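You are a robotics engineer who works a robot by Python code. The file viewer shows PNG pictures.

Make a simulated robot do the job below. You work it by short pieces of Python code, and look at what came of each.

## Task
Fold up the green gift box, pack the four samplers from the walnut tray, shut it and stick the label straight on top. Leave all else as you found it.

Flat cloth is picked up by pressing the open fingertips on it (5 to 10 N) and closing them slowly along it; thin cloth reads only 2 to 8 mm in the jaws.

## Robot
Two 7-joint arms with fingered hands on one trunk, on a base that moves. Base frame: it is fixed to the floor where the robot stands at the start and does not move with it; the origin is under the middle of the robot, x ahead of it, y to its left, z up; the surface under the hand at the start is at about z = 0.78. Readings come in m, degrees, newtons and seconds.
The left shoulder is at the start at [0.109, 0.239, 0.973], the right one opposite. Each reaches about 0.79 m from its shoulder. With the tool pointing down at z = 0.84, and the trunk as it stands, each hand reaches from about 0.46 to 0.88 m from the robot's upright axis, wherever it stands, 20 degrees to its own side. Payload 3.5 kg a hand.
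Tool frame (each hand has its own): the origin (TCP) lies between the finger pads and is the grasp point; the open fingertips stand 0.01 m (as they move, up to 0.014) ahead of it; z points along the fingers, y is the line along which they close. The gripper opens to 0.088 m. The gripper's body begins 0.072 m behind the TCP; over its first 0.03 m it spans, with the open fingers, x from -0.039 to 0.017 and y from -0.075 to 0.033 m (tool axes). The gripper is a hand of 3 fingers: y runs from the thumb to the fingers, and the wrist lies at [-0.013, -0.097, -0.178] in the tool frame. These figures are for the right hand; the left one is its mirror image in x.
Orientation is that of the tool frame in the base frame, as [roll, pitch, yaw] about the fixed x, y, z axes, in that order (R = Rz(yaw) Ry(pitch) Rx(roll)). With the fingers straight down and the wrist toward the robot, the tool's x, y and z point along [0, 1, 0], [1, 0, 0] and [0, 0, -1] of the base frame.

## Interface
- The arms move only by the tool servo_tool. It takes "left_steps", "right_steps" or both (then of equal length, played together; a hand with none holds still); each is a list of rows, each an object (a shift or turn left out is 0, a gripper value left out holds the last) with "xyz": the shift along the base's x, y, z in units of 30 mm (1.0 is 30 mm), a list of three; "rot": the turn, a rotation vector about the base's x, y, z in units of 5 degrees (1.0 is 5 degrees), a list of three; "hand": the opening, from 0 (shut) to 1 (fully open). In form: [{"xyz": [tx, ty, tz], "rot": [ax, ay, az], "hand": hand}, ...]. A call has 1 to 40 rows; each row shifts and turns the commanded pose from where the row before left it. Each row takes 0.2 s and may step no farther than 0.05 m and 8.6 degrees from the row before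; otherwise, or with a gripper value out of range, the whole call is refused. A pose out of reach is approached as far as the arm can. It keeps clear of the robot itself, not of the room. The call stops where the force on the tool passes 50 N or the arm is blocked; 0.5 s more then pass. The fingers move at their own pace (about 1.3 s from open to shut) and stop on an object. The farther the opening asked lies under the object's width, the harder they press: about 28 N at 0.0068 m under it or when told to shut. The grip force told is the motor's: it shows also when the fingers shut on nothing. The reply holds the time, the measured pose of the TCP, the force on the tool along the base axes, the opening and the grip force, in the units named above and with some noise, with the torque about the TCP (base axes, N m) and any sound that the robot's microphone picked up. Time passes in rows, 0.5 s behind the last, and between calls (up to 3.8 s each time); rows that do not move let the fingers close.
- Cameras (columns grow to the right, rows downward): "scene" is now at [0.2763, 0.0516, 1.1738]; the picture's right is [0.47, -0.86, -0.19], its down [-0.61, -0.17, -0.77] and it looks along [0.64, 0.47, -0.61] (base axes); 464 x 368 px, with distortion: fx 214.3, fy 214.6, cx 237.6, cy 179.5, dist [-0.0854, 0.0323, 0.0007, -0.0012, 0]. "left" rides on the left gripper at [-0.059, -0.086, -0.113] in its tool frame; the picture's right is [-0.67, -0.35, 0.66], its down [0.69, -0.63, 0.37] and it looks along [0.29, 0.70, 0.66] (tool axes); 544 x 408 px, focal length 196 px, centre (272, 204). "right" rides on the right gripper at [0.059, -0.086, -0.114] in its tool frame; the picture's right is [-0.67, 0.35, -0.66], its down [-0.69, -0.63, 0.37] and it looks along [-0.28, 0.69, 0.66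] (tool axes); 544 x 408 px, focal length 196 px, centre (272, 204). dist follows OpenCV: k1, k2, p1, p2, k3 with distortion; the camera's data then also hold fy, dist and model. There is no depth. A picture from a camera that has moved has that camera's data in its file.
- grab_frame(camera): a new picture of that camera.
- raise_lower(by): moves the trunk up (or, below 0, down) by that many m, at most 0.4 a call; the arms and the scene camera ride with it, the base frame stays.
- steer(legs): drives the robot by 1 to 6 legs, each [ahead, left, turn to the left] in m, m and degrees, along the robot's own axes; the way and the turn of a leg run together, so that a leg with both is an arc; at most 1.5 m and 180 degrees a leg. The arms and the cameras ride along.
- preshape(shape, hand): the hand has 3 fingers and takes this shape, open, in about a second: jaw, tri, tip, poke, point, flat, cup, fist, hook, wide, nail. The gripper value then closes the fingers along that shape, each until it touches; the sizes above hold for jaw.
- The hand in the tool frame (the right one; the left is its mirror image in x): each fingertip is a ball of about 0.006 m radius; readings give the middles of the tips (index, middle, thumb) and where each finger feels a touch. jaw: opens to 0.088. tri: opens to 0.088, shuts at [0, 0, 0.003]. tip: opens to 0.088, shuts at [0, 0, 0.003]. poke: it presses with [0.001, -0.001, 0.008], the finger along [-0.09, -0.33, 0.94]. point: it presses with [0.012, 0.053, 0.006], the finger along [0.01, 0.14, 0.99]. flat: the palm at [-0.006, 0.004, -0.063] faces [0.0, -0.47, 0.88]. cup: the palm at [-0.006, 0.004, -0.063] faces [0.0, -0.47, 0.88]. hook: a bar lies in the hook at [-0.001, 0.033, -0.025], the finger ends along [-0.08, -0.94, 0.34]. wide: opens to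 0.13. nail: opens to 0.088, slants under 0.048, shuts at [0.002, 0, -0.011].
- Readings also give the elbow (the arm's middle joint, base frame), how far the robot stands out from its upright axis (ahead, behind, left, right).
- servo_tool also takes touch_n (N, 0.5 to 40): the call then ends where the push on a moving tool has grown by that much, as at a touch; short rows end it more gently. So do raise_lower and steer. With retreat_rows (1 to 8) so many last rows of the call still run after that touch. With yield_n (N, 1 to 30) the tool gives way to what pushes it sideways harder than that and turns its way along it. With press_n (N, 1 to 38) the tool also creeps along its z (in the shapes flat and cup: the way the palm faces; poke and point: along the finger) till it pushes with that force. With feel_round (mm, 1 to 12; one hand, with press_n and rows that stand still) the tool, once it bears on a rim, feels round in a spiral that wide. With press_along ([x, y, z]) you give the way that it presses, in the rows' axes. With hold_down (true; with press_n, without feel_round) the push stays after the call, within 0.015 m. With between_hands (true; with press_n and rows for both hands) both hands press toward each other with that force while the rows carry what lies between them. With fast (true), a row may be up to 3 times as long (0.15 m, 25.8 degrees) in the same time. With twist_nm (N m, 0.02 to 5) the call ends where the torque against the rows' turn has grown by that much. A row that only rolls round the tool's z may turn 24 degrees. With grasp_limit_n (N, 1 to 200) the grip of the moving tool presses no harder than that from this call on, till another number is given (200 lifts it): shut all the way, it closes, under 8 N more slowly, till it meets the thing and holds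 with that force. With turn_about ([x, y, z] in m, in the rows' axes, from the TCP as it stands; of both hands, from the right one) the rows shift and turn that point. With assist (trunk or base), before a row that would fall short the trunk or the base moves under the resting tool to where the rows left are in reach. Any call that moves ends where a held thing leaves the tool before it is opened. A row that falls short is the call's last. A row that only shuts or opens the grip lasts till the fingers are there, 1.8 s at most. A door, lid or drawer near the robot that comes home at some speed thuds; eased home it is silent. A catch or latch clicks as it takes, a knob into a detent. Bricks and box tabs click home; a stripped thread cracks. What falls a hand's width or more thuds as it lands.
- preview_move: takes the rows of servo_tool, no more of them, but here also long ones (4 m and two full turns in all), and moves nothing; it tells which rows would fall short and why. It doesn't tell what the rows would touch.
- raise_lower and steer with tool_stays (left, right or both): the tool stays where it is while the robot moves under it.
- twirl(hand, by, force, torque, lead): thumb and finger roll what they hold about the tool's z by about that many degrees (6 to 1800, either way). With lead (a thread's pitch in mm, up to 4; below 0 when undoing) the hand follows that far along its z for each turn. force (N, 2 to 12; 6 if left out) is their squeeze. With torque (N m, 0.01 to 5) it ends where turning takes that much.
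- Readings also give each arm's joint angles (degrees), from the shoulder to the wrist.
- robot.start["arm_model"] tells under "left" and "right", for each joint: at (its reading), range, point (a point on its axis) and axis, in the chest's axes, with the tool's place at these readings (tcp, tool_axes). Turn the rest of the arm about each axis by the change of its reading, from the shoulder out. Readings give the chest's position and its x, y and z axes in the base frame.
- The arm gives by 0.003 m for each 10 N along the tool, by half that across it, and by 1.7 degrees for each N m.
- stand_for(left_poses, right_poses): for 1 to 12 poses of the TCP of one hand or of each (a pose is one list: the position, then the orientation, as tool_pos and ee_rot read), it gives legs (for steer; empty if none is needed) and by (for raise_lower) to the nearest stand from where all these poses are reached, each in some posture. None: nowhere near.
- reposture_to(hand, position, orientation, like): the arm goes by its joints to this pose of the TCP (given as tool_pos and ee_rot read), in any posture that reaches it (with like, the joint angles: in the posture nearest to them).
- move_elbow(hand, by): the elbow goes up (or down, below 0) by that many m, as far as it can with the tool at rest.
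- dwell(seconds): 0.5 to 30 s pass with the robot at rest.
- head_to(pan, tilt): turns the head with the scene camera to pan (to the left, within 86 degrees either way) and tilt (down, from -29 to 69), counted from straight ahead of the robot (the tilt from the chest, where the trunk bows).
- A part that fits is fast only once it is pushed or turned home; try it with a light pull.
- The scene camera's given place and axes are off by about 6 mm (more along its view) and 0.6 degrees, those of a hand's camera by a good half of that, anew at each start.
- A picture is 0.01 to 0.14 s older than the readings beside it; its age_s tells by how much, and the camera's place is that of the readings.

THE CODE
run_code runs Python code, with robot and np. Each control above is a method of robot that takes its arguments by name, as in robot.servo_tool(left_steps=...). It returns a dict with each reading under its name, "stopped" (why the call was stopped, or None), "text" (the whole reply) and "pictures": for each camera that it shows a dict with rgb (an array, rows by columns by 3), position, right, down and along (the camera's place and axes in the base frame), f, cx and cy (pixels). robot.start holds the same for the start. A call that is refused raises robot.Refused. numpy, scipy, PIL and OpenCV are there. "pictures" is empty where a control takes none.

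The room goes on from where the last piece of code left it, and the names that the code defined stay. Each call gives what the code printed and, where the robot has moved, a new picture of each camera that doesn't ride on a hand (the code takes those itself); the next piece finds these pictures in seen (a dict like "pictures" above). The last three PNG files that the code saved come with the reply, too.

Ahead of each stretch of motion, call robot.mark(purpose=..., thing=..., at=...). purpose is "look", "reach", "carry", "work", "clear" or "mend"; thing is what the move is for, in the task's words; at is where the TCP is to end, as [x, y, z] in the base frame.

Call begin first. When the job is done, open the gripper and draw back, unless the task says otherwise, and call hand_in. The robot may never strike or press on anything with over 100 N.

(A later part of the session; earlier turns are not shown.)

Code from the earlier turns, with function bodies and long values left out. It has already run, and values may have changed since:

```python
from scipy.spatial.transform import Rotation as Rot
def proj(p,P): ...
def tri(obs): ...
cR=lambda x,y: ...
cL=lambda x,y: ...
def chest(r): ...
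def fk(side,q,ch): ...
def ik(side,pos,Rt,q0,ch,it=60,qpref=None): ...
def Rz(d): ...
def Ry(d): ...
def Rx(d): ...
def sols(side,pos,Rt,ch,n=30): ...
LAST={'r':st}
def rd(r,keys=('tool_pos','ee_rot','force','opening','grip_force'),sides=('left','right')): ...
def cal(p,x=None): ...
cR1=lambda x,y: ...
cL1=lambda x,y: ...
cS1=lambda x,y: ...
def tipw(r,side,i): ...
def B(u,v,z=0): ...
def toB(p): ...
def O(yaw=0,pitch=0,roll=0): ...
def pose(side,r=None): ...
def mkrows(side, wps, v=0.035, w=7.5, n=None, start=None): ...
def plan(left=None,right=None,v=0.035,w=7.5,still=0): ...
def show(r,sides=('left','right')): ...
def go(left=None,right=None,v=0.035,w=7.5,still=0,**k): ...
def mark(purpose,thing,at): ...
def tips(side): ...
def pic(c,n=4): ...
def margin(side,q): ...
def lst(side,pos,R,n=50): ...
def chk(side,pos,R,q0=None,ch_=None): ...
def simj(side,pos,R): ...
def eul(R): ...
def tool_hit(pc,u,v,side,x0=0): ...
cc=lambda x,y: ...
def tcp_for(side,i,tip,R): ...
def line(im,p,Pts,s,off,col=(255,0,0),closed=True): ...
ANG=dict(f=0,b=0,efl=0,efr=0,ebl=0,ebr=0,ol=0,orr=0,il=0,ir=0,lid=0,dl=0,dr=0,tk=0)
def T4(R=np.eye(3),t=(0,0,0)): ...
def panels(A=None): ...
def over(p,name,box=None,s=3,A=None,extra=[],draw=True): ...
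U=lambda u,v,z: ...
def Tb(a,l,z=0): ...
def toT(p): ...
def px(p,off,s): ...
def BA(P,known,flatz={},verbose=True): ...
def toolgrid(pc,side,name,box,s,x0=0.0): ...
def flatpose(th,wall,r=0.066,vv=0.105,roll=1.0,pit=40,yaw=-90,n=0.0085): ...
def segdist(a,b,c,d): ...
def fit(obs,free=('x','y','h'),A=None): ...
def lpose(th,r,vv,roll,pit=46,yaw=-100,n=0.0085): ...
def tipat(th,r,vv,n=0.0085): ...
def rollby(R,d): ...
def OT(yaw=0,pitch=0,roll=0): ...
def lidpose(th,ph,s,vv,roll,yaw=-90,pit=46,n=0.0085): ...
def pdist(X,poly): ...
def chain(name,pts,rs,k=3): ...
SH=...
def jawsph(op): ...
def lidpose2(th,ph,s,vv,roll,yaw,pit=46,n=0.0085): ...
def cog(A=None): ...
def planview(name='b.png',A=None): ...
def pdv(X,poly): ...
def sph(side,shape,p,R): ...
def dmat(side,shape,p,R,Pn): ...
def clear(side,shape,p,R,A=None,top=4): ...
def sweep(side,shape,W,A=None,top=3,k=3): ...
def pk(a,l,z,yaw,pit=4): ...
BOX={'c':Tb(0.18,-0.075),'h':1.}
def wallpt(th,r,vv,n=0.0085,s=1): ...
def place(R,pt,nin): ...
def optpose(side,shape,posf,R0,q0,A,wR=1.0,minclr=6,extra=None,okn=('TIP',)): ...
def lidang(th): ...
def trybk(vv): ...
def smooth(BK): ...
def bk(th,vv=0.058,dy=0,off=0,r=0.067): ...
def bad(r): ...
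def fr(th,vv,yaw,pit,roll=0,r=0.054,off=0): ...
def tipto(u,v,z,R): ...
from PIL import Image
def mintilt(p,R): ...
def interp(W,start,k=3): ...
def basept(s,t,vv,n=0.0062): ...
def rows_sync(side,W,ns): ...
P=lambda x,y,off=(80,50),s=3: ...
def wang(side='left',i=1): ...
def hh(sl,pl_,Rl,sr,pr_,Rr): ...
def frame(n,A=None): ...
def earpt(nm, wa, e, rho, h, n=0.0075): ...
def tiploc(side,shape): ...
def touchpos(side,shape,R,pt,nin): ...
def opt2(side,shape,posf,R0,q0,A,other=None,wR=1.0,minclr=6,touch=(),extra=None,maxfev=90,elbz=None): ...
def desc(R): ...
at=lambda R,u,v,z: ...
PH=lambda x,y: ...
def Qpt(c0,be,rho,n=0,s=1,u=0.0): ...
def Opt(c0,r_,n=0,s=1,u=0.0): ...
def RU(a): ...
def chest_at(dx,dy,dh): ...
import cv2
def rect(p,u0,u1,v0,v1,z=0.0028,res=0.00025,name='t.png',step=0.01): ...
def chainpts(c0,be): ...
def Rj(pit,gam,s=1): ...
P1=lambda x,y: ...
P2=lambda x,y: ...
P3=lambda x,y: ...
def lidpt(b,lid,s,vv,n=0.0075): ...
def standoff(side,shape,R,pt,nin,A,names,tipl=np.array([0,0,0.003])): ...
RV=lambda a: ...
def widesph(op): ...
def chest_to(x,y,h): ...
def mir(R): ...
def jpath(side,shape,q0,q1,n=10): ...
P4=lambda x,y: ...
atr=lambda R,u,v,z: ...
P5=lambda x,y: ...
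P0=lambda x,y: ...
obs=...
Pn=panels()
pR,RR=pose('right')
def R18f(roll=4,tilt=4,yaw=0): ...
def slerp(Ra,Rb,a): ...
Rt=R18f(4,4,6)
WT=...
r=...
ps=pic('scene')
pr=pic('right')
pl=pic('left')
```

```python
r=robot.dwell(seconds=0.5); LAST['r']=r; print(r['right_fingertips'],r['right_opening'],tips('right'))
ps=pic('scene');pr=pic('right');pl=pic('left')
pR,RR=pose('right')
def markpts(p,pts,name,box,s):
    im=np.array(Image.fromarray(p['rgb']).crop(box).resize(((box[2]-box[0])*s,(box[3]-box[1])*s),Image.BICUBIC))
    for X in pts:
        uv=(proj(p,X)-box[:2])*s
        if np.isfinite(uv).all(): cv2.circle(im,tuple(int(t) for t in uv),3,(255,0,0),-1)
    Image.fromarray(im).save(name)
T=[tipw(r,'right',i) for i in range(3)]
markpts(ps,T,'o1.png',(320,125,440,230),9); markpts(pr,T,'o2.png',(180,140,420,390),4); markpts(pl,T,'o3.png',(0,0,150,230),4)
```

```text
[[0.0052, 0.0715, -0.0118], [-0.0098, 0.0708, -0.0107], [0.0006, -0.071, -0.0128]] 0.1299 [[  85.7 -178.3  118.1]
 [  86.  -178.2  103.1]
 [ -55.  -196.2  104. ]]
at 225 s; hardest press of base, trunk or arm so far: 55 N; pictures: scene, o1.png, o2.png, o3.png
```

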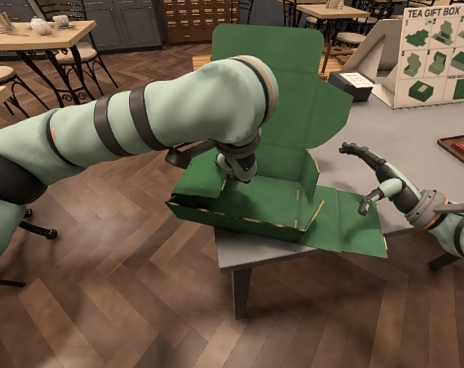

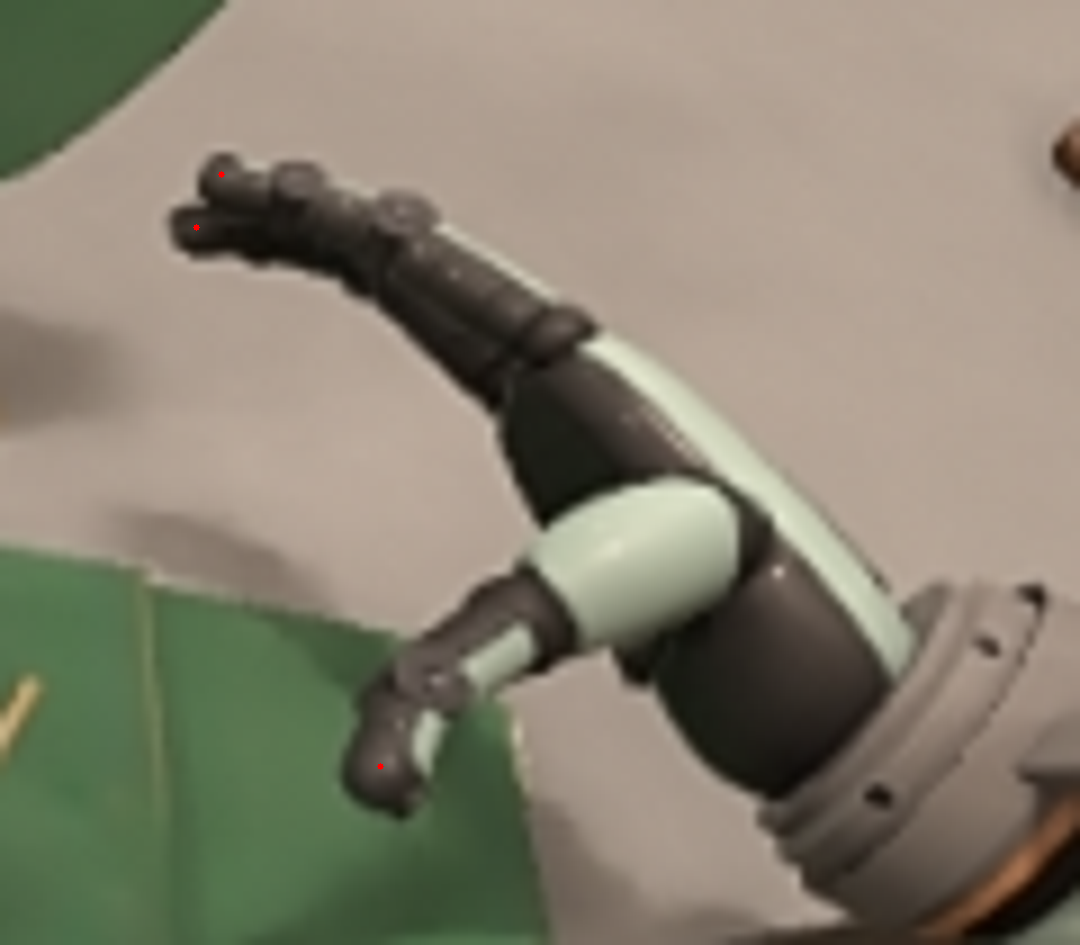

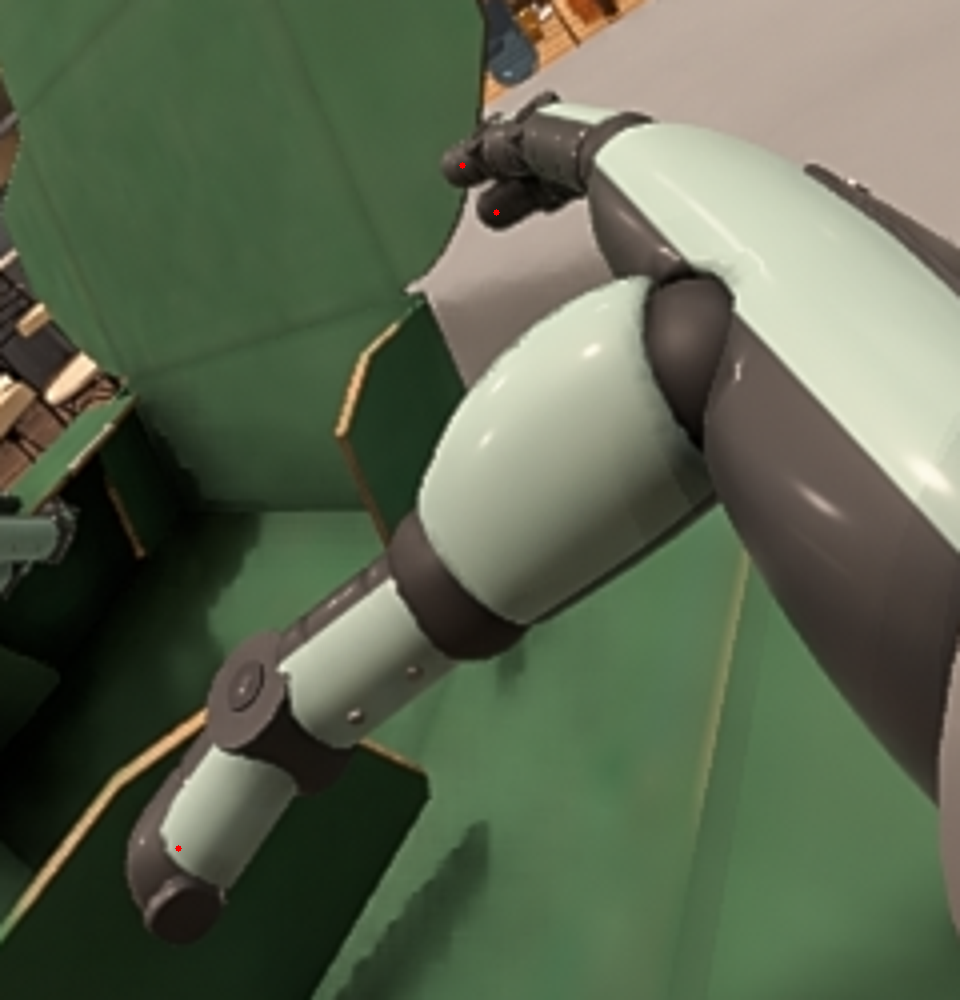

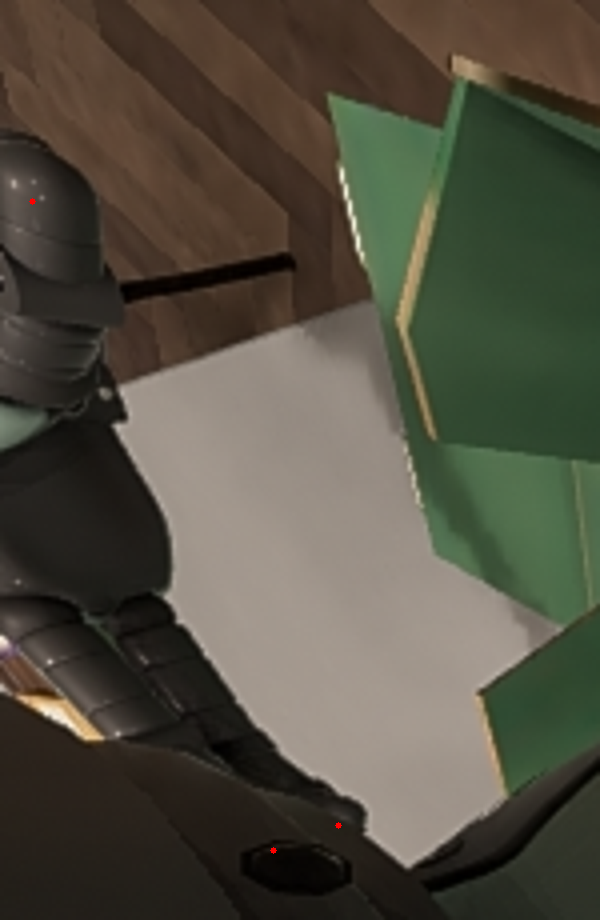

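```python
S1=lambda x,y:P(x,y,(320,125),9); R1=lambda x,y:P(x,y,(180,140),4)
for n,a,b in [('thbIP',(425,690),(275,715)),('thbMCP',(530,620),(455,590)),('thbroot',(720,540),(670,380)),('idxDIP',(297,190),(500,140)),('idxPIP',(398,225),(535,130)),('idxMCP',(555,340),(620,160))]:
    X,e=tri([(ps,*S1(*a)),(pr,*R1(*b))]); print(n,np.round(RR.T@(X-pR)*1000),e)
```

```text
thbIP [  2. -56. -23.] [array([0., 0.]), array([-0., -0.])]
thbMCP [  1. -40. -46.] [array([-0. ,  0.4]), array([-0.2, -1.5])]
thbroot [ 10. -26. -79.] [array([-0. ,  0.1]), array([-0.1, -0.3])]
idxDIP [  7.  67. -27.] [array([ 0.3, -0.4]), array([0.1, 1. ])]
idxPIP [ 10.  53. -43.] [array([ 0.1, -0.2]), array([0. , 0.6])]
idxMCP [ 10.  23. -66.] [array([ 0.3, -0.5]), array([0.1, 1.5])]
at 225 s; hardest press of base, trunk or arm so far: 55 N; pictures: none, as the robot has not moved
```

```python
Ra=R18f(4.3,3,3); Rb=R18f(6,3,3)
pa=B(0.005,-0.106,0.104); pb=B(0.005,-0.106,0.094); pc=B(-0.003,-0.112,0.083)
print(robot.preview_move(**plan(right=[(pa,Ra),(pb,Ra),(pc,Rb)]))['text'][:100])
mark('reach','green gift box: tops of the right ears',pb)
r=go(right=[(pa,Ra,None,0.025),(pb,Ra,None,0.008)])
print(tips('right'))
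ps=pic('scene'); over(ps,'o1.png',(250,120,420,270),6)
if not bad(r) and np.linalg.norm(r['right_force'])<10:
    mark('work','green gift box: press front and back walls upright',pc)
    rows=mkrows('right',[(pc,Rb)],n=8)
    for i,row in enumerate(rows): row['hand']=1-0.42*(i+1)/8
    r=show(robot.servo_tool(right_steps=rows+[{'xyz':[0,0,0]}]*2))
    print(r['right_fingertips'],tips('left'),tips('right'))
    ps=pic('scene');pr=pic('right');pl=pic('left'); over(ps,'o2.png',(150,20,464,300),3,{'f':90,'b':90}); over(pr,'o3.png',None,2,{'f':90,'b':90})
```

```text
every row is in reach
right fingertips at the last pose, as now bent (base frame): [[0.506, 0.466, 0
t 226.5 stopped: None
  left box [ 4.8 46.4 84.8] F [ 0.1 -2.5 12.7] open 0.0006 grip 14.8 q [106.4, 38.6, -59.9, 103.2, 111.2, -122.7, 3.0] elb [0.3459, 0.8946, 0.9847]
  right box [   5.  -106.6   95.1] F [-0.1 -0.  -0.6] open 0.1299 grip 0.0 q [53.2, 81.5, -47.7, 132.5, 134.8, 27.0, 10.6] elb [0.1785, 0.0897, 0.9203]
  | left_still pressing with: 15
  | left_touch: [[-0.0052, 0.0103, -0.0144], [0.0097, 0.0035, 0.003], [-0.0007, -0.0071, 0.0039]]
  | right joints allow a turn about the tool's z of: [20.0, -20.0]
  | hardest press of base, trunk or arm so far: 55 N
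  | stops so far: 2, the hardest at 51 N
[[  76.4 -114.5  105.8]
 [  76.7 -114.2   90.7]
 [ -65.1 -122.9   92. ]]
t 228.9 stopped: None
  left box [ 4.6 46.2 84.5] F [-0.9 -1.5 11.6] open 0.0005 grip 15.4 q [106.3, 38.6, -59.8, 103.1, 111.2, -122.7, 2.9] elb [0.3459, 0.8946, 0.9847]
  right box [  -3.3 -111.1   83.7] F [ 1.3 -0.8  4.9] open 0.0807 grip 17.4 q [46.3, 79.5, -43.4, 132.2, 126.1, 25.9, 13.4] elb [0.1646, 0.0875, 0.9001]
  | left_mean force: [-0.06, -0.95, 12.17]
  | left_still pressing with: 15
  | left_touch: [[-0.0049, 0.0097, -0.0148], [0.0098, 0.0029, 0.0026], [-0.0003, -0.0068, 0.0043]]
  | right_mean force: [1.58, -0.78, 5.25]
  | right_touch: [-, [-0.0111, 0.0554, -0.012], -]
  | right joints allow a turn about the tool's z of: [30.0, -10.0]
  | hardest press of base, trunk or arm so far: 55 N
  | stops so far: 2, the hardest at 51 N
[[0.0054, 0.0444, 0.0042], [-0.0068, 0.05, 0.003], [0.0009, -0.0447, 0.0028]] [[ 1.4 46.  77.8]
 [13.8 41.9 82.7]
 [ 5.8 54.3 89.6]] [[  39.8 -104.1   94.3]
 [  46.9 -105.5   82.9]
 [ -47.9 -110.7   79. ]]
at 229 s; hardest press of base, trunk or arm so far: 55 N; pictures: scene, o1.png, o2.png, o3.png
```

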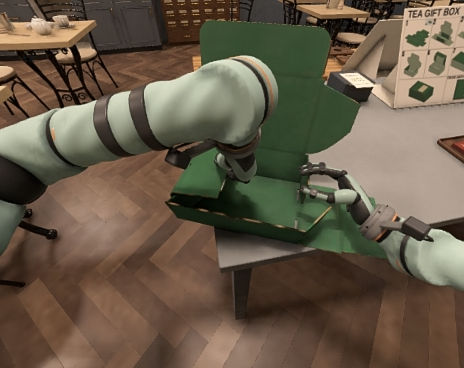

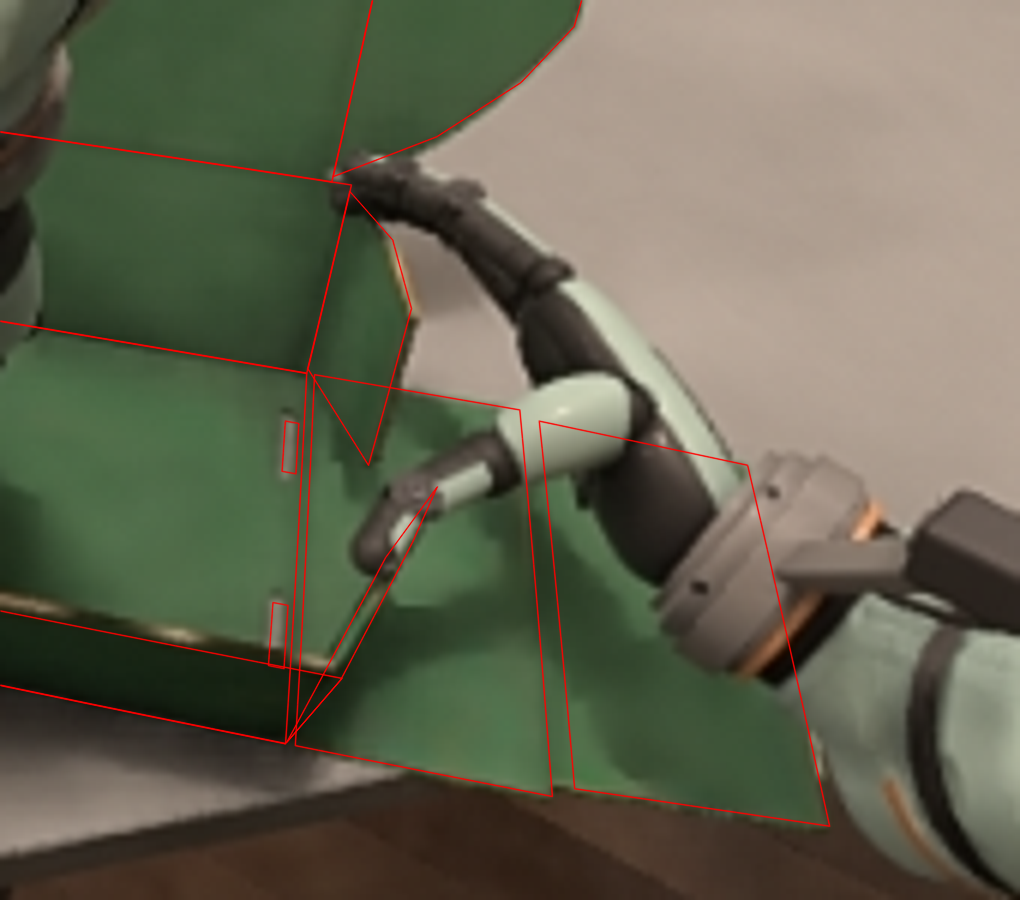

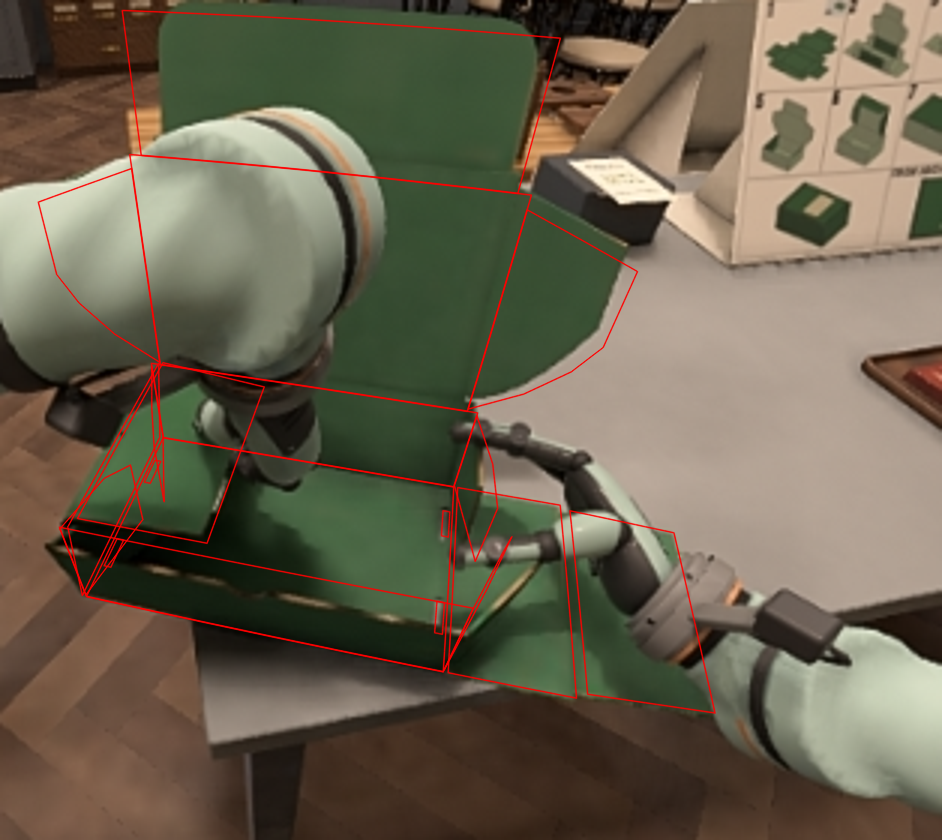

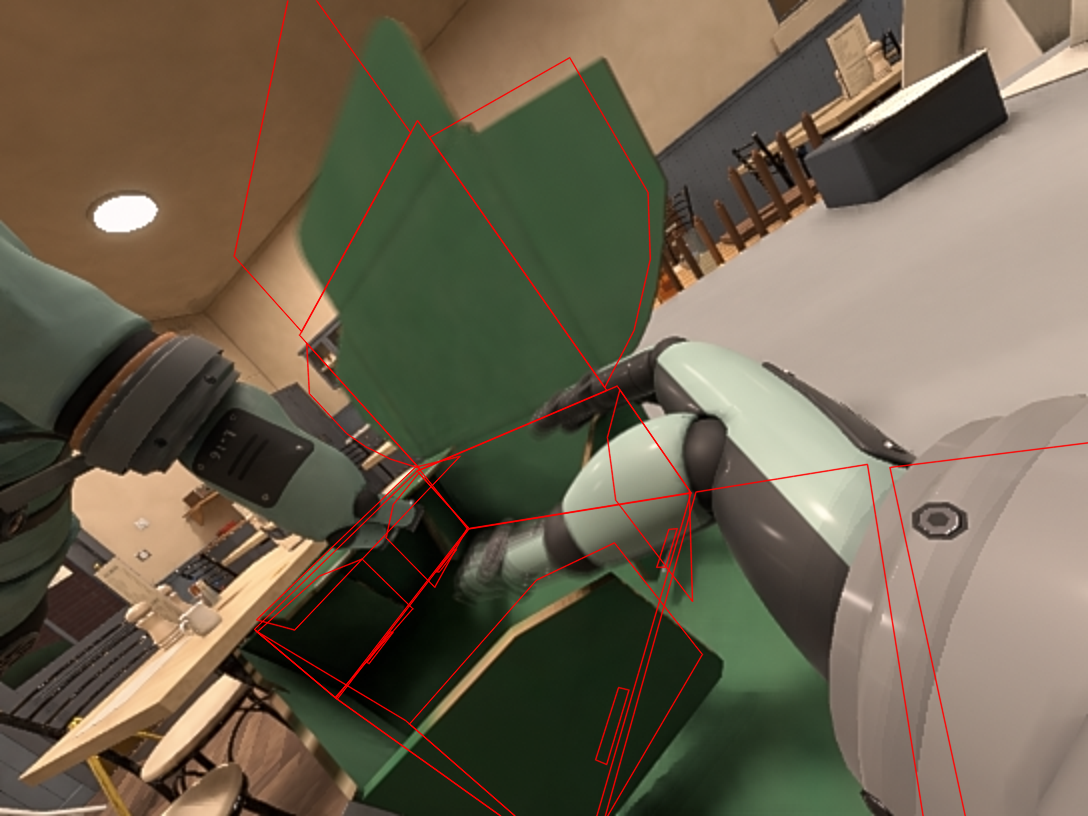

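```python
r=robot.dwell(seconds=0.5); show(r); print(r['right_fingertips'],tips('left'),tips('right'))
ps=pic('scene');pr=pic('right');pl=pic('left'); over(ps,'o1.png',(150,20,464,300),3,draw=False); over(pr,'o2.png',None,2,draw=False); over(pl,'o3.png',None,2,draw=False)
```

```text
t 231.1 stopped: None
  left box [ 4.  47.2 84.5] F [ 0.8  2.1 13.1] open 0.0002 grip 14.8 q [106.2, 38.7, -59.8, 103.0, 111.1, -122.7, 2.8] elb [0.3479, 0.8921, 0.9834]
  right box [  -3.5 -111.6   85.6] F [-1.1 -0.1  6.4] open 0.076 grip 0.1 q [46.3, 79.5, -43.3, 132.3, 126.1, 26.0, 13.3] elb [0.1683, 0.089, 0.9018]
  | left_mean force: [1.54, 2.08, 13.16]
  | left_still pressing with: 15
  | left_touch: [[-0.0045, 0.009, -0.0148], [0.01, 0.0017, 0.0019], [0.0005, -0.0082, 0.0042]]
  | right_mean force: [-1.88, -0.35, 6.5]
  | right_touch: [-, [-0.0137, 0.0522, -0.0128], -]
  | hardest press of base, trunk or arm so far: 55 N
  | stops so far: 2, the hardest at 51 N
[[0.0048, 0.0426, 0.0042], [-0.0091, 0.0458, 0.0024], [0.0, -0.0437, 0.002]] [[-0.1 48.1 79.6]
 [13.2 42.9 82.8]
 [ 6.7 55.7 90.3]] [[  37.9 -104.7   95.4]
 [  42.9 -106.9   82.1]
 [ -46.9 -112.2   80.1]]
at 231 s; hardest press of base, trunk or arm so far: 55 N; pictures: scene, o1.png, o2.png, o3.png
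```

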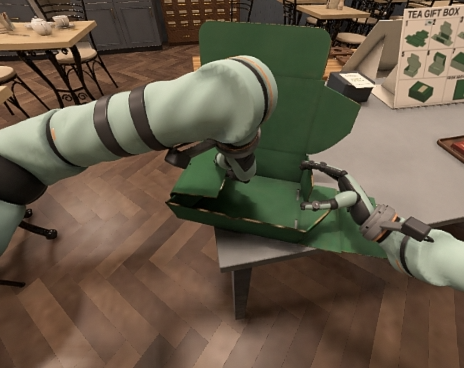

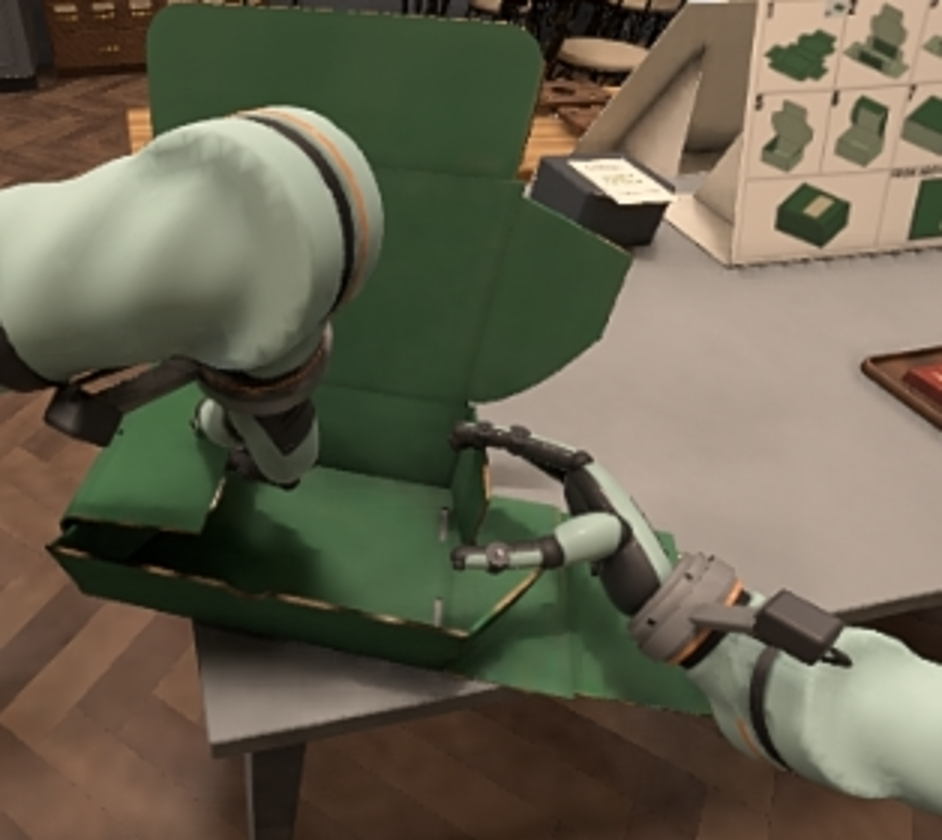

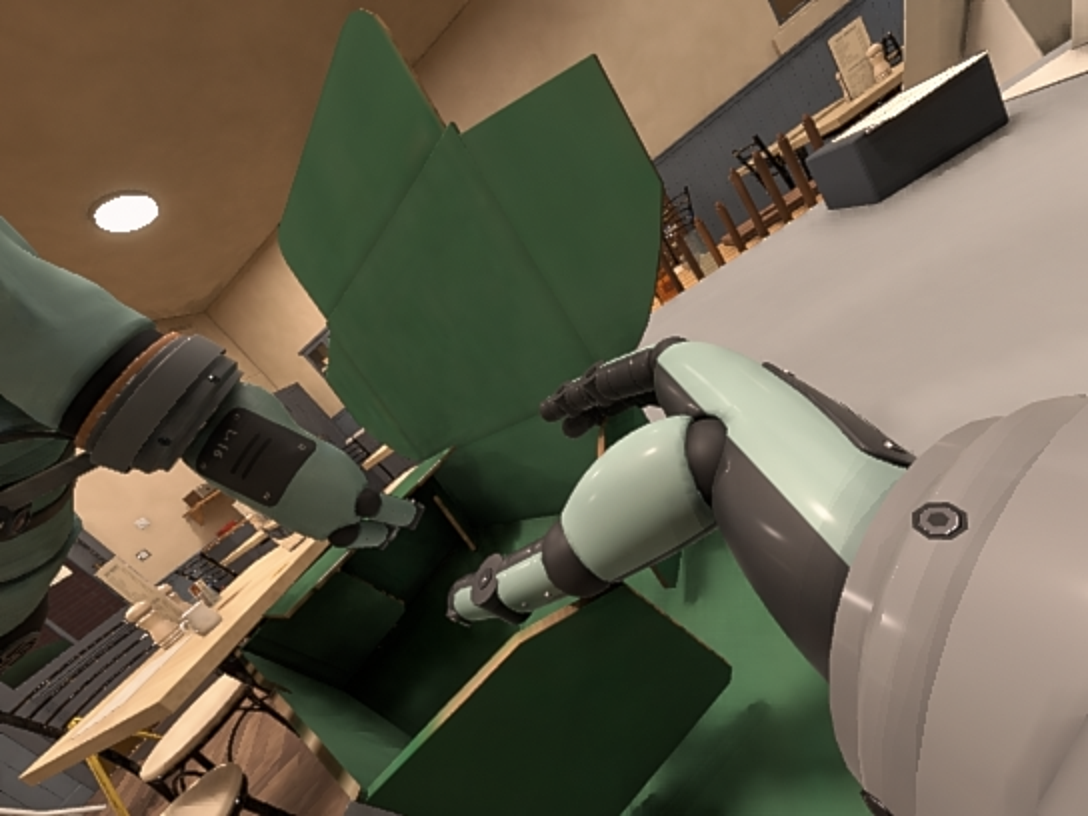

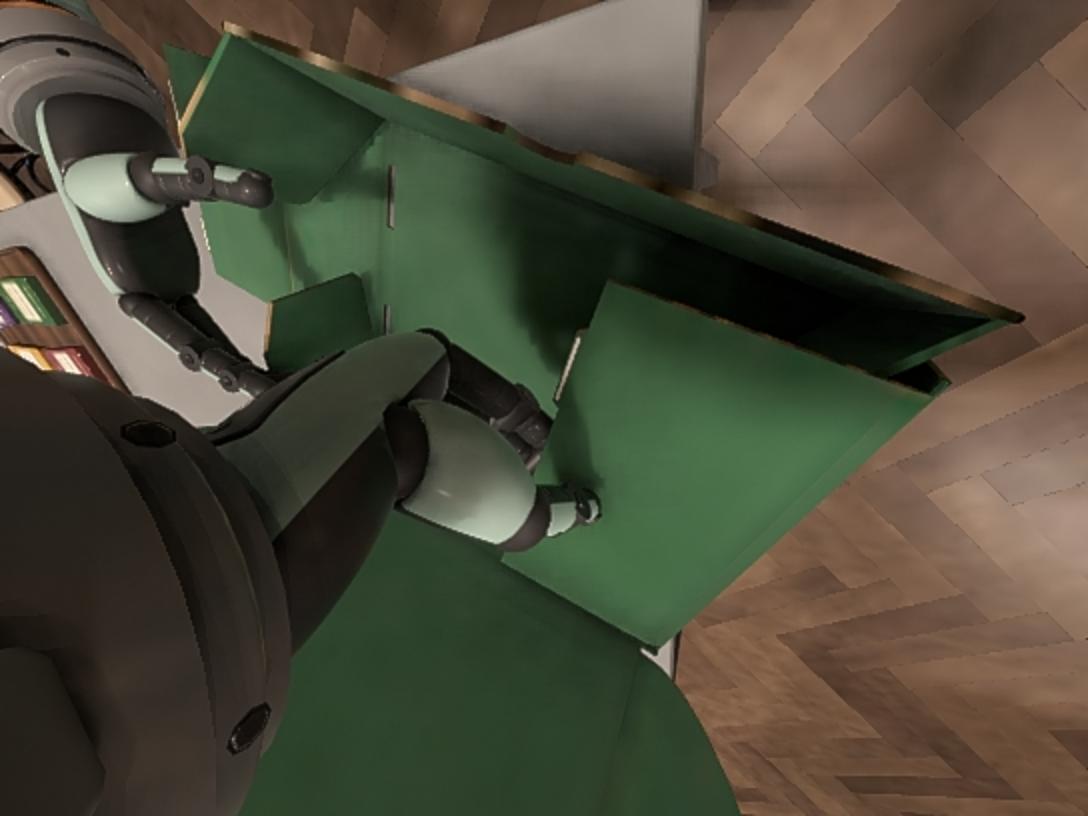

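```python
pL,RL=pose('left'); pR,RR=pose('right')
Rl=Rj(-43,30); tl=Qpt(90,79,0.060,u=0.005)-Rl@[0,0,0.003]+[0,0,0.003]
print(np.round(toB(tl)*1000))
mark('mend','green gift box: unlock the front wall, lay the right hand on afresh',pa)
r=go(left=[(tl,Rl)],v=0.006)
print(tips('left'),tips('right'))
if not bad(r):
    rows=mkrows('right',[(pR+U(0.004,0,0.010),RR),(B(0.005,-0.108,0.104),Ra)],n=6)
    for i,row in enumerate(rows): row['hand']=min(1,0.58+0.42*(i+1)/5)
    r=show(robot.servo_tool(right_steps=rows+[{'xyz':[0,0,0]}]*3))
print(r['right_fingertips'],tips('left'),tips('right'))
ps=pic('scene');pr=pic('right');pl=pic('left'); ANG.update(f=74,b=70,ol=90,il=79,efr=62)
over(ps,'o1.png',(150,20,464,300),3); over(pr,'o2.png',None,2); over(pl,'o3.png',None,2)
```

```text
[  3.  56. 102.]
t 232.2 stopped: None
  left box [ 4.1 56.  97.5] F [1.2 0.2 2.5] open 0.0001 grip 14.9 q [106.5, 41.2, -57.7, 103.9, 113.4, -122.0, 1.0] elb [0.3428, 0.8998, 0.9916]
  right box [  -3.1 -111.5   85.7] F [-2.6 -1.2  6. ] open 0.075 grip 0.0 q [46.3, 79.7, -43.3, 132.5, 126.1, 26.1, 13.3] elb [0.1669, 0.0875, 0.9026]
  | left_touch: [[-0.0043, 0.001, -0.0003], [0.0093, 0.0018, 0.0034], [-0.003, -0.0049, 0.0037]]
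  | right_touch: [-, [-0.0135, 0.05, -0.0116], -]
  | left joints allow a turn about the tool's z of: [90.0, -190.0]
  | hardest press of base, trunk or arm so far: 55 N
  | stops so far: 2, the hardest at 51 N
[[ -0.   56.8  92.6]
 [ 13.3  51.6  95.8]
 [  4.   63.5 101.1]] [[  38.2 -104.6   95.5]
 [  40.4 -106.3   81.2]
 [ -46.5 -112.1   80.2]]
t 234.1 stopped: None
  left box [ 4.3 56.2 97.6] F [0.2 0.9 4.3] open 0.0001 grip 15.1 q [106.5, 41.3, -57.6, 104.0, 113.5, -121.9, 0.9] elb [0.3458, 0.9042, 0.9925]
  right box [   4.3 -108.   102.5] F [-0.7  0.1  0. ] open 0.1293 grip 0.0 q [53.5, 82.7, -46.9, 133.1, 135.5, 26.3, 12.3] elb [0.1756, 0.0881, 0.9269]
  | left_mean force: [0.25, 0.69, 3.29]
  | left_touch: [[-0.0041, -0.0001, 0.0], [0.0101, 0.0023, 0.003], [-0.002, -0.0052, 0.0034]]
  | right_mean force: [0.21, -0.07, 0.32]
  | right joints allow a turn about the tool's z of: [20.0, -20.0]
  | hardest press of base, trunk or arm so far: 55 N
  | stops so far: 2, the hardest at 51 N
[[0.0054, 0.0693, -0.0113], [-0.0082, 0.0708, -0.0107], [-0.0002, -0.0711, -0.0129]] [[  0.1  56.9  92.7]
 [ 13.5  51.7  95.9]
 [  4.2  63.6 101.2]] [[  73.6 -114.9  112.8]
 [  76.  -114.8   99.3]
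 [ -65.8 -125.    98.4]]
at 234 s; hardest press of base, trunk or arm so far: 55 N; pictures: scene, o1.png, o2.png, o3.png
```

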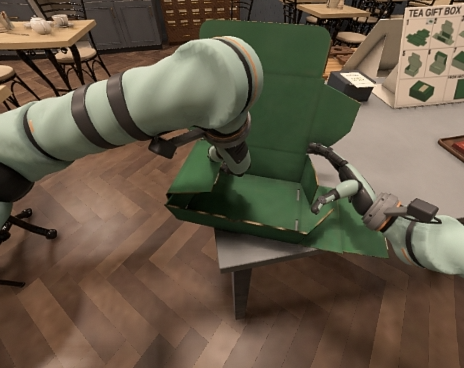

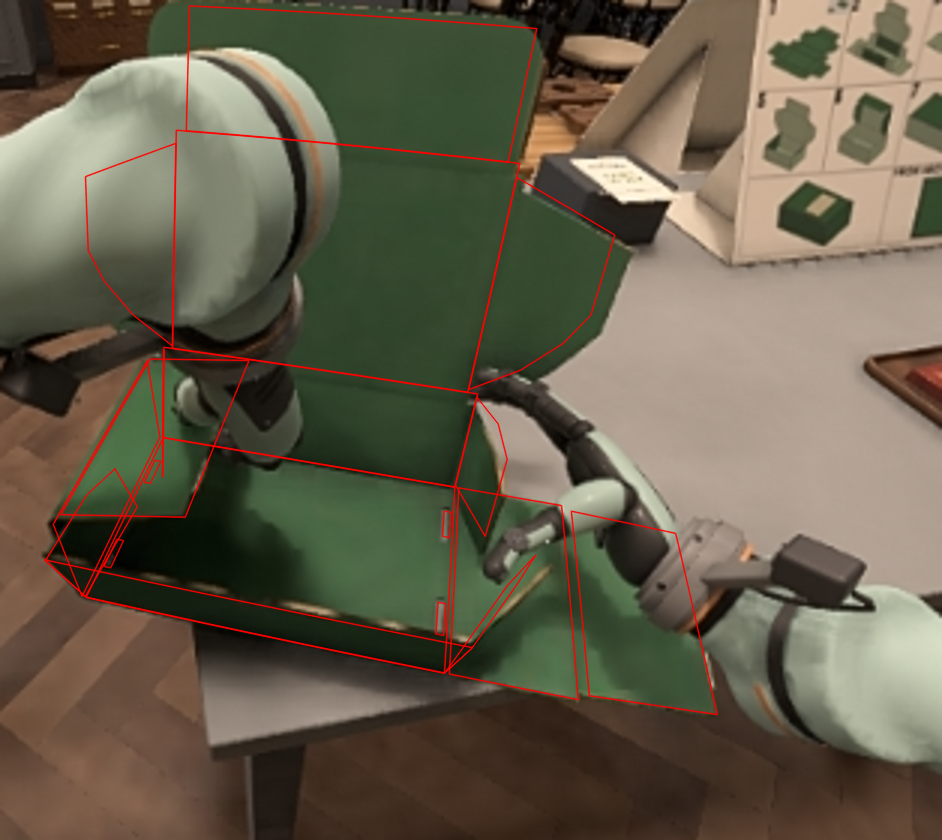

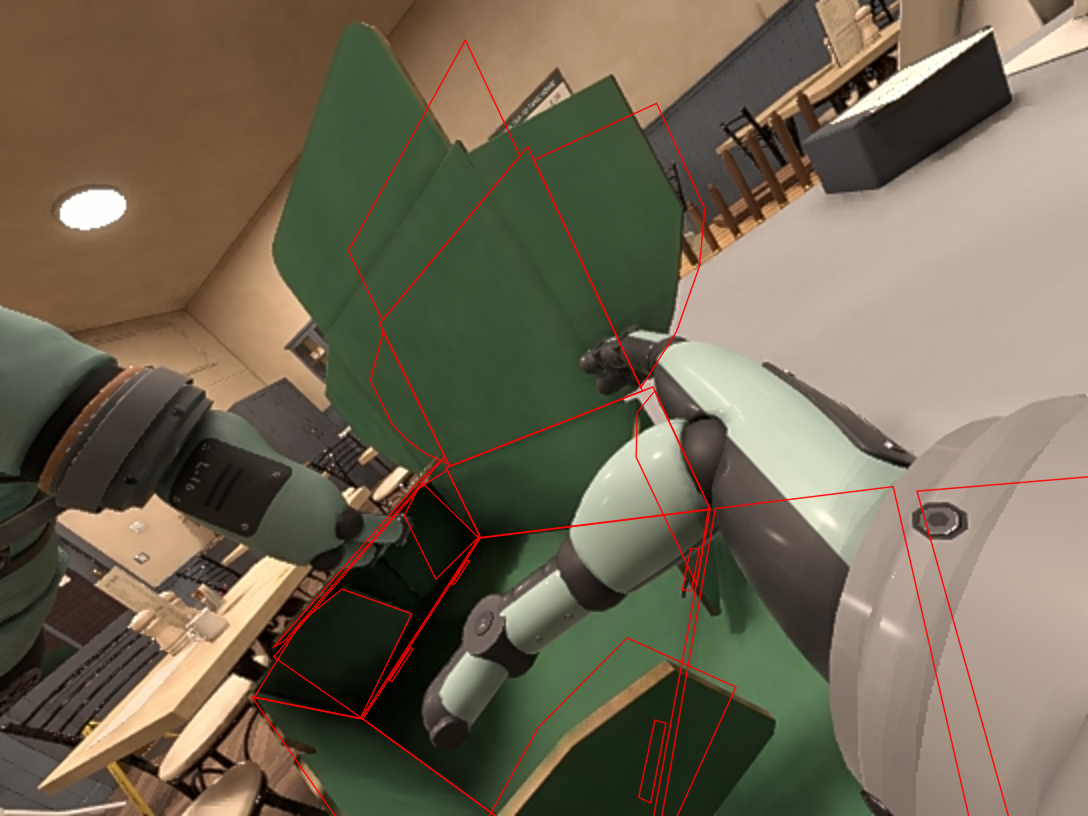

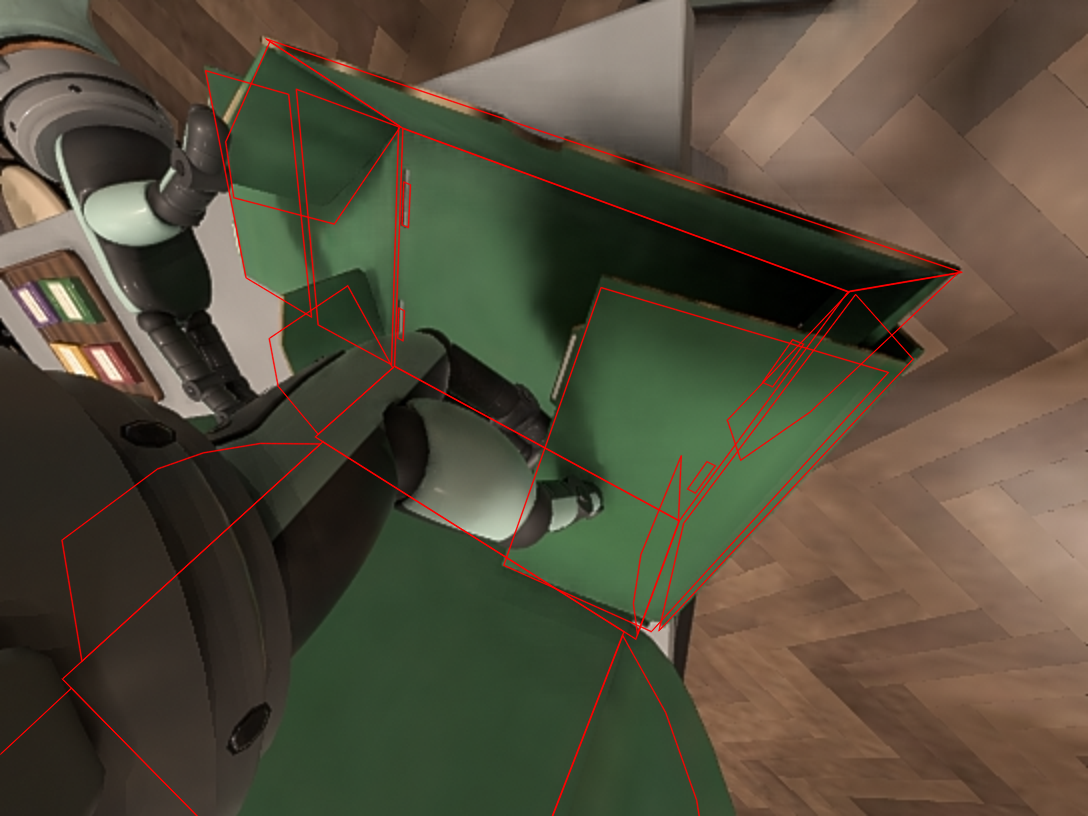

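```python
P0=lambda x,y:P(x,y,(150,20),3)
obs=[(ps,*P0(714,713),'ir',1),(ps,*P0(86,597),'base',1),(ps,*P0(634,252),'dr',4),(ps,*P0(47,552),'f',2),(ps,*P0(470,640),'f',1),(ps,*P0(552,568),'efr',2),(ps,*P0(523,180),'lid',1),
(pr,*PH(612,75),'dr',4),(pr,*PH(457,141),'lid',1),(pr,*PH(672,662),'efr',2),(pr,*PH(775,720),'efr',1),(pr,*PH(716,614),'ebr',1),(pr,*PH(250,695),'f',2),(pr,*PH(637,400),'b',1),
(pl,*PH(265,38),'f',1),(pl,*PH(960,270),'f',2),(pl,*PH(400,127),'base',0),(pl,*PH(205,67),'ir',1),(pl,*PH(283,296),'ebr',2),(pl,*PH(923,352),'ol',1),(pl,*PH(603,277),'il',1)]
fit(obs,('x','y','h','f','b','lid','efr','ebr','ol','il'))
SH['wide1']=chain('idx',[(5,71,-11),(7,67,-27),(10,53,-43),(10,23,-66)],[6,6.5,7.5,10])+chain('mid',[(-9,71,-11),(-9,68,-25),(-9,55,-41),(-8,25,-66)],[6,6.5,7.5,10])+chain('thb',[(0,-71,-13),(2,-56,-23),(1,-40,-46),(10,-26,-79)],[7,8,9,14])
ch_=chest(LAST['r']); q=np.array(LAST['r']['right_joint angles'])
Rc=R18f(14,6,2)
Wb=[(B(-0.026,-0.150,0.106),R18f(8,5,3)),(B(-0.046,-0.148,0.088),Rc),(B(-0.036,-0.125,0.083),Rc),(B(-0.022,-0.105,0.080),Rc),(B(-0.020,-0.104,0.074),Rc)]
for p,R in interp(Wb,pose('right'),2):
    q,e=ik('right',p,R,q,ch_); 
    res=[]
    for f_ in (75,82,88,92):
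        for e_ in range(50,130,5):
            nm,out=dmat('right','wide1',p,R,panels({'f':f_,'efr':e_}))
            if out['efr'].min()>-0.5 and out['f'].min()>-0.5: res.append((f_,e_)); break
    A={'f':res[0][0] if res else 92,'efr':res[0][1] if res else 100,'b':88}
    print(np.round(toB(p)*1000),np.round(q).astype(int),'e%.3f'%e,res,clear('right','wide1',p,R,A,5))
print(robot.preview_move(**plan(right=Wb))['text'][:200])
```

```text
{'x': 465.9, 'y': 596.9, 'h': -11.8, 'f': 75.9, 'b': 83.8, 'lid': -0.6, 'efr': 52.1, 'ebr': 75.0, 'ol': 88.9, 'il': 82.6} res [0.9 0.8 1.3 2.  1.3 0.7 2.1 5.4 0.8 4.  0.6 1.7 0.1 0.6 3.1 2.  0.8 1.9 2.7 0.9 1.4]
[ -11. -129.  104.] [ 46  86 -41 135 128  25  17] e0.000 [(75, 50), (82, 50), (88, 50), (92, 50)] thb0-efr:13 thb1-efr:13 thbTIP-efr:14 midTIP-dr:14 mid0-dr:15
[ -26. -150.  106.] [ 35  90 -32 138 119  24  26] e0.000 [(75, 50), (82, 50), (88, 50), (92, 50)] midTIP-dr:30 thb0-efr:31 thb1-efr:31 mid0-dr:32 idxTIP-dr:33
[ -36. -149.   97.] [ 33  89 -32 139 114  27  23] e0.000 [(75, 50), (82, 50), (88, 50), (92, 50)] midTIP-ebr:31 thb1-efr:32 thb0-efr:33 mid0-ebr:34 thbTIP-efr:35
[ -46. -148.   88.] [ 30  87 -33 139 110  29  20] e0.000 [(75, 50), (82, 50), (88, 50), (92, 50)] midTIP-ebr:28 mid0-ebr:32 flange-ir:32 thb1-efr:36 thb0-efr:38
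[ -41. -136.   85.] [ 35  84 -36 138 115  28  14] e0.000 [(75, 50), (82, 50), (88, 50), (92, 50)] midTIP-ebr:18 mid0-ebr:21 thb1-efr:24 thb0-efr:26 mid1-ebr:28
[ -36. -125.   83.] [ 39  82 -40 137 118  29   9] e0.000 [(75, 50), (82, 50), (88, 50), (92, 50)] midTIP-ebr:10 mid0-ebr:11 thb1-efr:13 thb0-efr:14 thbTIP-efr:17
[ -29. -115.   81.] [ 42  80 -42 136 121  29   6] e0.000 [(75, 50), (82, 50), (88, 50), (92, 50)] thb1-efr:1 thb0-efr:3 thbTIP-efr:5 thb2-efr:6 thbTIP-f:7
[ -22. -105.   80.] [ 45  78 -45 134 124  29   4] e0.000 [(88, 55), (92, 50)] thb1-efr:0 thb0-efr:1 thb0-f:2 thbTIP-f:4 thbTIP-efr:4
[ -21. -104.   77.] [ 45  77 -45 134 123  29   4] e0.000 [(88, 60), (92, 50)] thb1-efr:0 thb0-efr:0 thb0-f:1 thbTIP-f:3 thbTIP-efr:3
[ -20. -104.   74.] [ 45  77 -45 133 122  28   4] e0.000 [(88, 65), (92, 50)] thb0-efr:-0 thb0-f:-0 thb1-efr:0 mid1-ebr:1 thbTIP-f:2
every row is in reach
right fingertips at the last pose, as now bent (base frame): [[0.489, 0.478, 0.877], [0.492, 0.477, 0.863], [0.354, 0.497, 0.838]]
at 234 s; hardest press of base, trunk or arm so far: 55 N; pictures: scene
```

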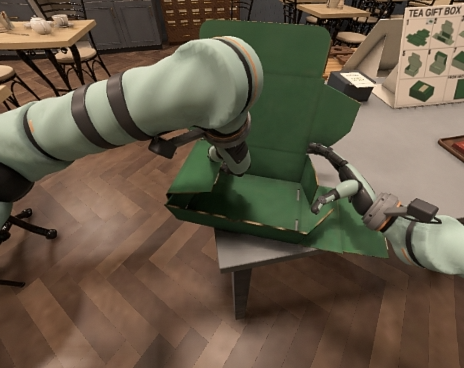

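```python
cl=np.array([-0.009,0.0695,-0.018])
def T18p(yaw,z,u=0.046,v=-0.126,roll=14):
    R=R18f(roll,6,yaw); return B(u,v,z)-R@cl,R
q=np.array(LAST['r']['right_joint angles'])
for yw in (14,11,8,4,0,-2,-4):
    p,R=T18p(yw,0.080); q,e=ik('right',p,R,q,ch_); res=[]
    for f_ in (75,82,86,90,94):
        for e_ in range(50,130,5):
            nm,out=dmat('right','wide1',p,R,panels({'f':f_,'efr':e_}))
            if out['efr'].min()>-0.5 and out['f'].min()>-0.5: res.append((f_,e_)); break
    print(yw,np.round(toB(p)*1000),np.round(q).astype(int),'e%.3f'%e,res,clear('right','wide1',p,R,{'f':90,'b':91,'efr':80},7))
Wb=[(B(-0.014,-0.132,0.104),R18f(8,5,8)),T18p(12,0.097,0.047),T18p(12,0.088,0.049)]
for p,R in interp(Wb,pose('right'),3): print(np.round(toB(p)*1000),clear('right','wide1',p,R,None,4))
print(robot.preview_move(**plan(right=Wb+[T18p(12,0.078),T18p(-2,0.078)]))['text'][:200])
```

```text
14 [ -26. -126.   70.] [ 24  53  -9 125 111 -23  32] e0.000 [(75, 50), (82, 50), (86, 50), (90, 50), (94, 50)] mid0-ebr:-1 mid1-ebr:2 midTIP-ebr:2 wrist-ir:10 flange-ir:13 idx0-ebr:13 idxTIP-ebr:14
11 [ -26. -123.   70.] [ 25  57 -13 127 100 -13  40] e0.000 [(75, 50), (82, 50), (86, 50), (90, 50), (94, 50)] mid0-ebr:-1 mid1-ebr:2 midTIP-ebr:2 wrist-ir:7 flange-ir:13 idx0-ebr:13 idxTIP-ebr:14
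8 [ -25. -119.   70.] [ 24  54 -12 129  77 -15  60] e0.000 [(75, 50), (82, 50), (86, 50), (90, 50), (94, 50)] mid0-ebr:-1 mid1-ebr:2 midTIP-ebr:2 wrist-ir:6 flange-ir:13 idx0-ebr:13 idxTIP-ebr:14
4 [ -25. -114.   70.] [ 22  44  -8 131  65 -24  70] e0.000 [(75, 50), (82, 50), (86, 50), (90, 50), (94, 50)] mid0-ebr:-1 mid1-ebr:2 midTIP-ebr:2 wrist-ir:7 flange-ir:13 idx0-ebr:13 thb0-f:13
0 [ -24. -109.   70.] [ 21  36  -6 133  57 -31  75] e0.000 [(82, 55), (86, 50), (90, 50), (94, 50)] mid0-ebr:-1 mid1-ebr:1 midTIP-ebr:2 thb0-f:5 thb0-efr:5 thb1-efr:7 thb1-f:7
-2 [ -23. -107.   70.] [ 20  32  -6 134  53 -34  77] e0.000 [(86, 65), (90, 50), (94, 50)] mid0-ebr:-1 mid1-ebr:1 thb0-f:1 thb0-efr:1 midTIP-ebr:2 thb1-efr:3 thb1-f:3
-4 [ -22. -104.   70.] [ 20  28  -5 135  50 -36  78] e0.000 [(94, 50)] thb0-f:-2 thb0-efr:-2 thb1-efr:-2 thb1-f:-2 mid0-ebr:-1 mid1-ebr:1 midTIP-ebr:1
[  -1. -116.  103.] thbTIP-efr:11 thb0-efr:11 midTIP-dr:12 thb1-efr:12
[  -8. -124.  103.] thb0-efr:11 thbTIP-efr:11 thb1-efr:12 midTIP-dr:18
[ -14. -132.  104.] thb0-efr:16 thb1-efr:17 thbTIP-efr:18 midTIP-ebr:22
[ -18. -129.   98.] thb1-efr:12 thb0-efr:13 thbTIP-efr:15 midTIP-ebr:18
[ -21. -127.   93.] thb1-efr:10 thb0-efr:11 mid0-ebr:14 midTIP-ebr:15
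[ -25. -124.   87.] thb1-efr:10 mid0-ebr:11 mid1-ebr:12 thb0-efr:12
[ -24. -124.   84.] mid0-ebr:8 mid1-ebr:9 thb1-efr:10 midTIP-ebr:11
[ -23. -124.   81.] mid0-ebr:5 mid1-ebr:6 midTIP-ebr:8 thb1-efr:10
[ -23. -124.   78.] mid0-ebr:2 mid1-ebr:4 midTIP-ebr:6 thb1-efr:10
every row is in reach
right fingertips at the last pose, as now bent (base frame): [[0.484, 0.472, 0.871], [0.487, 0.471, 0.857], [0.351, 0.5, 0.832]]
at 234 s; hardest press of base, trunk or arm so far: 55 N; pictures: scene
```

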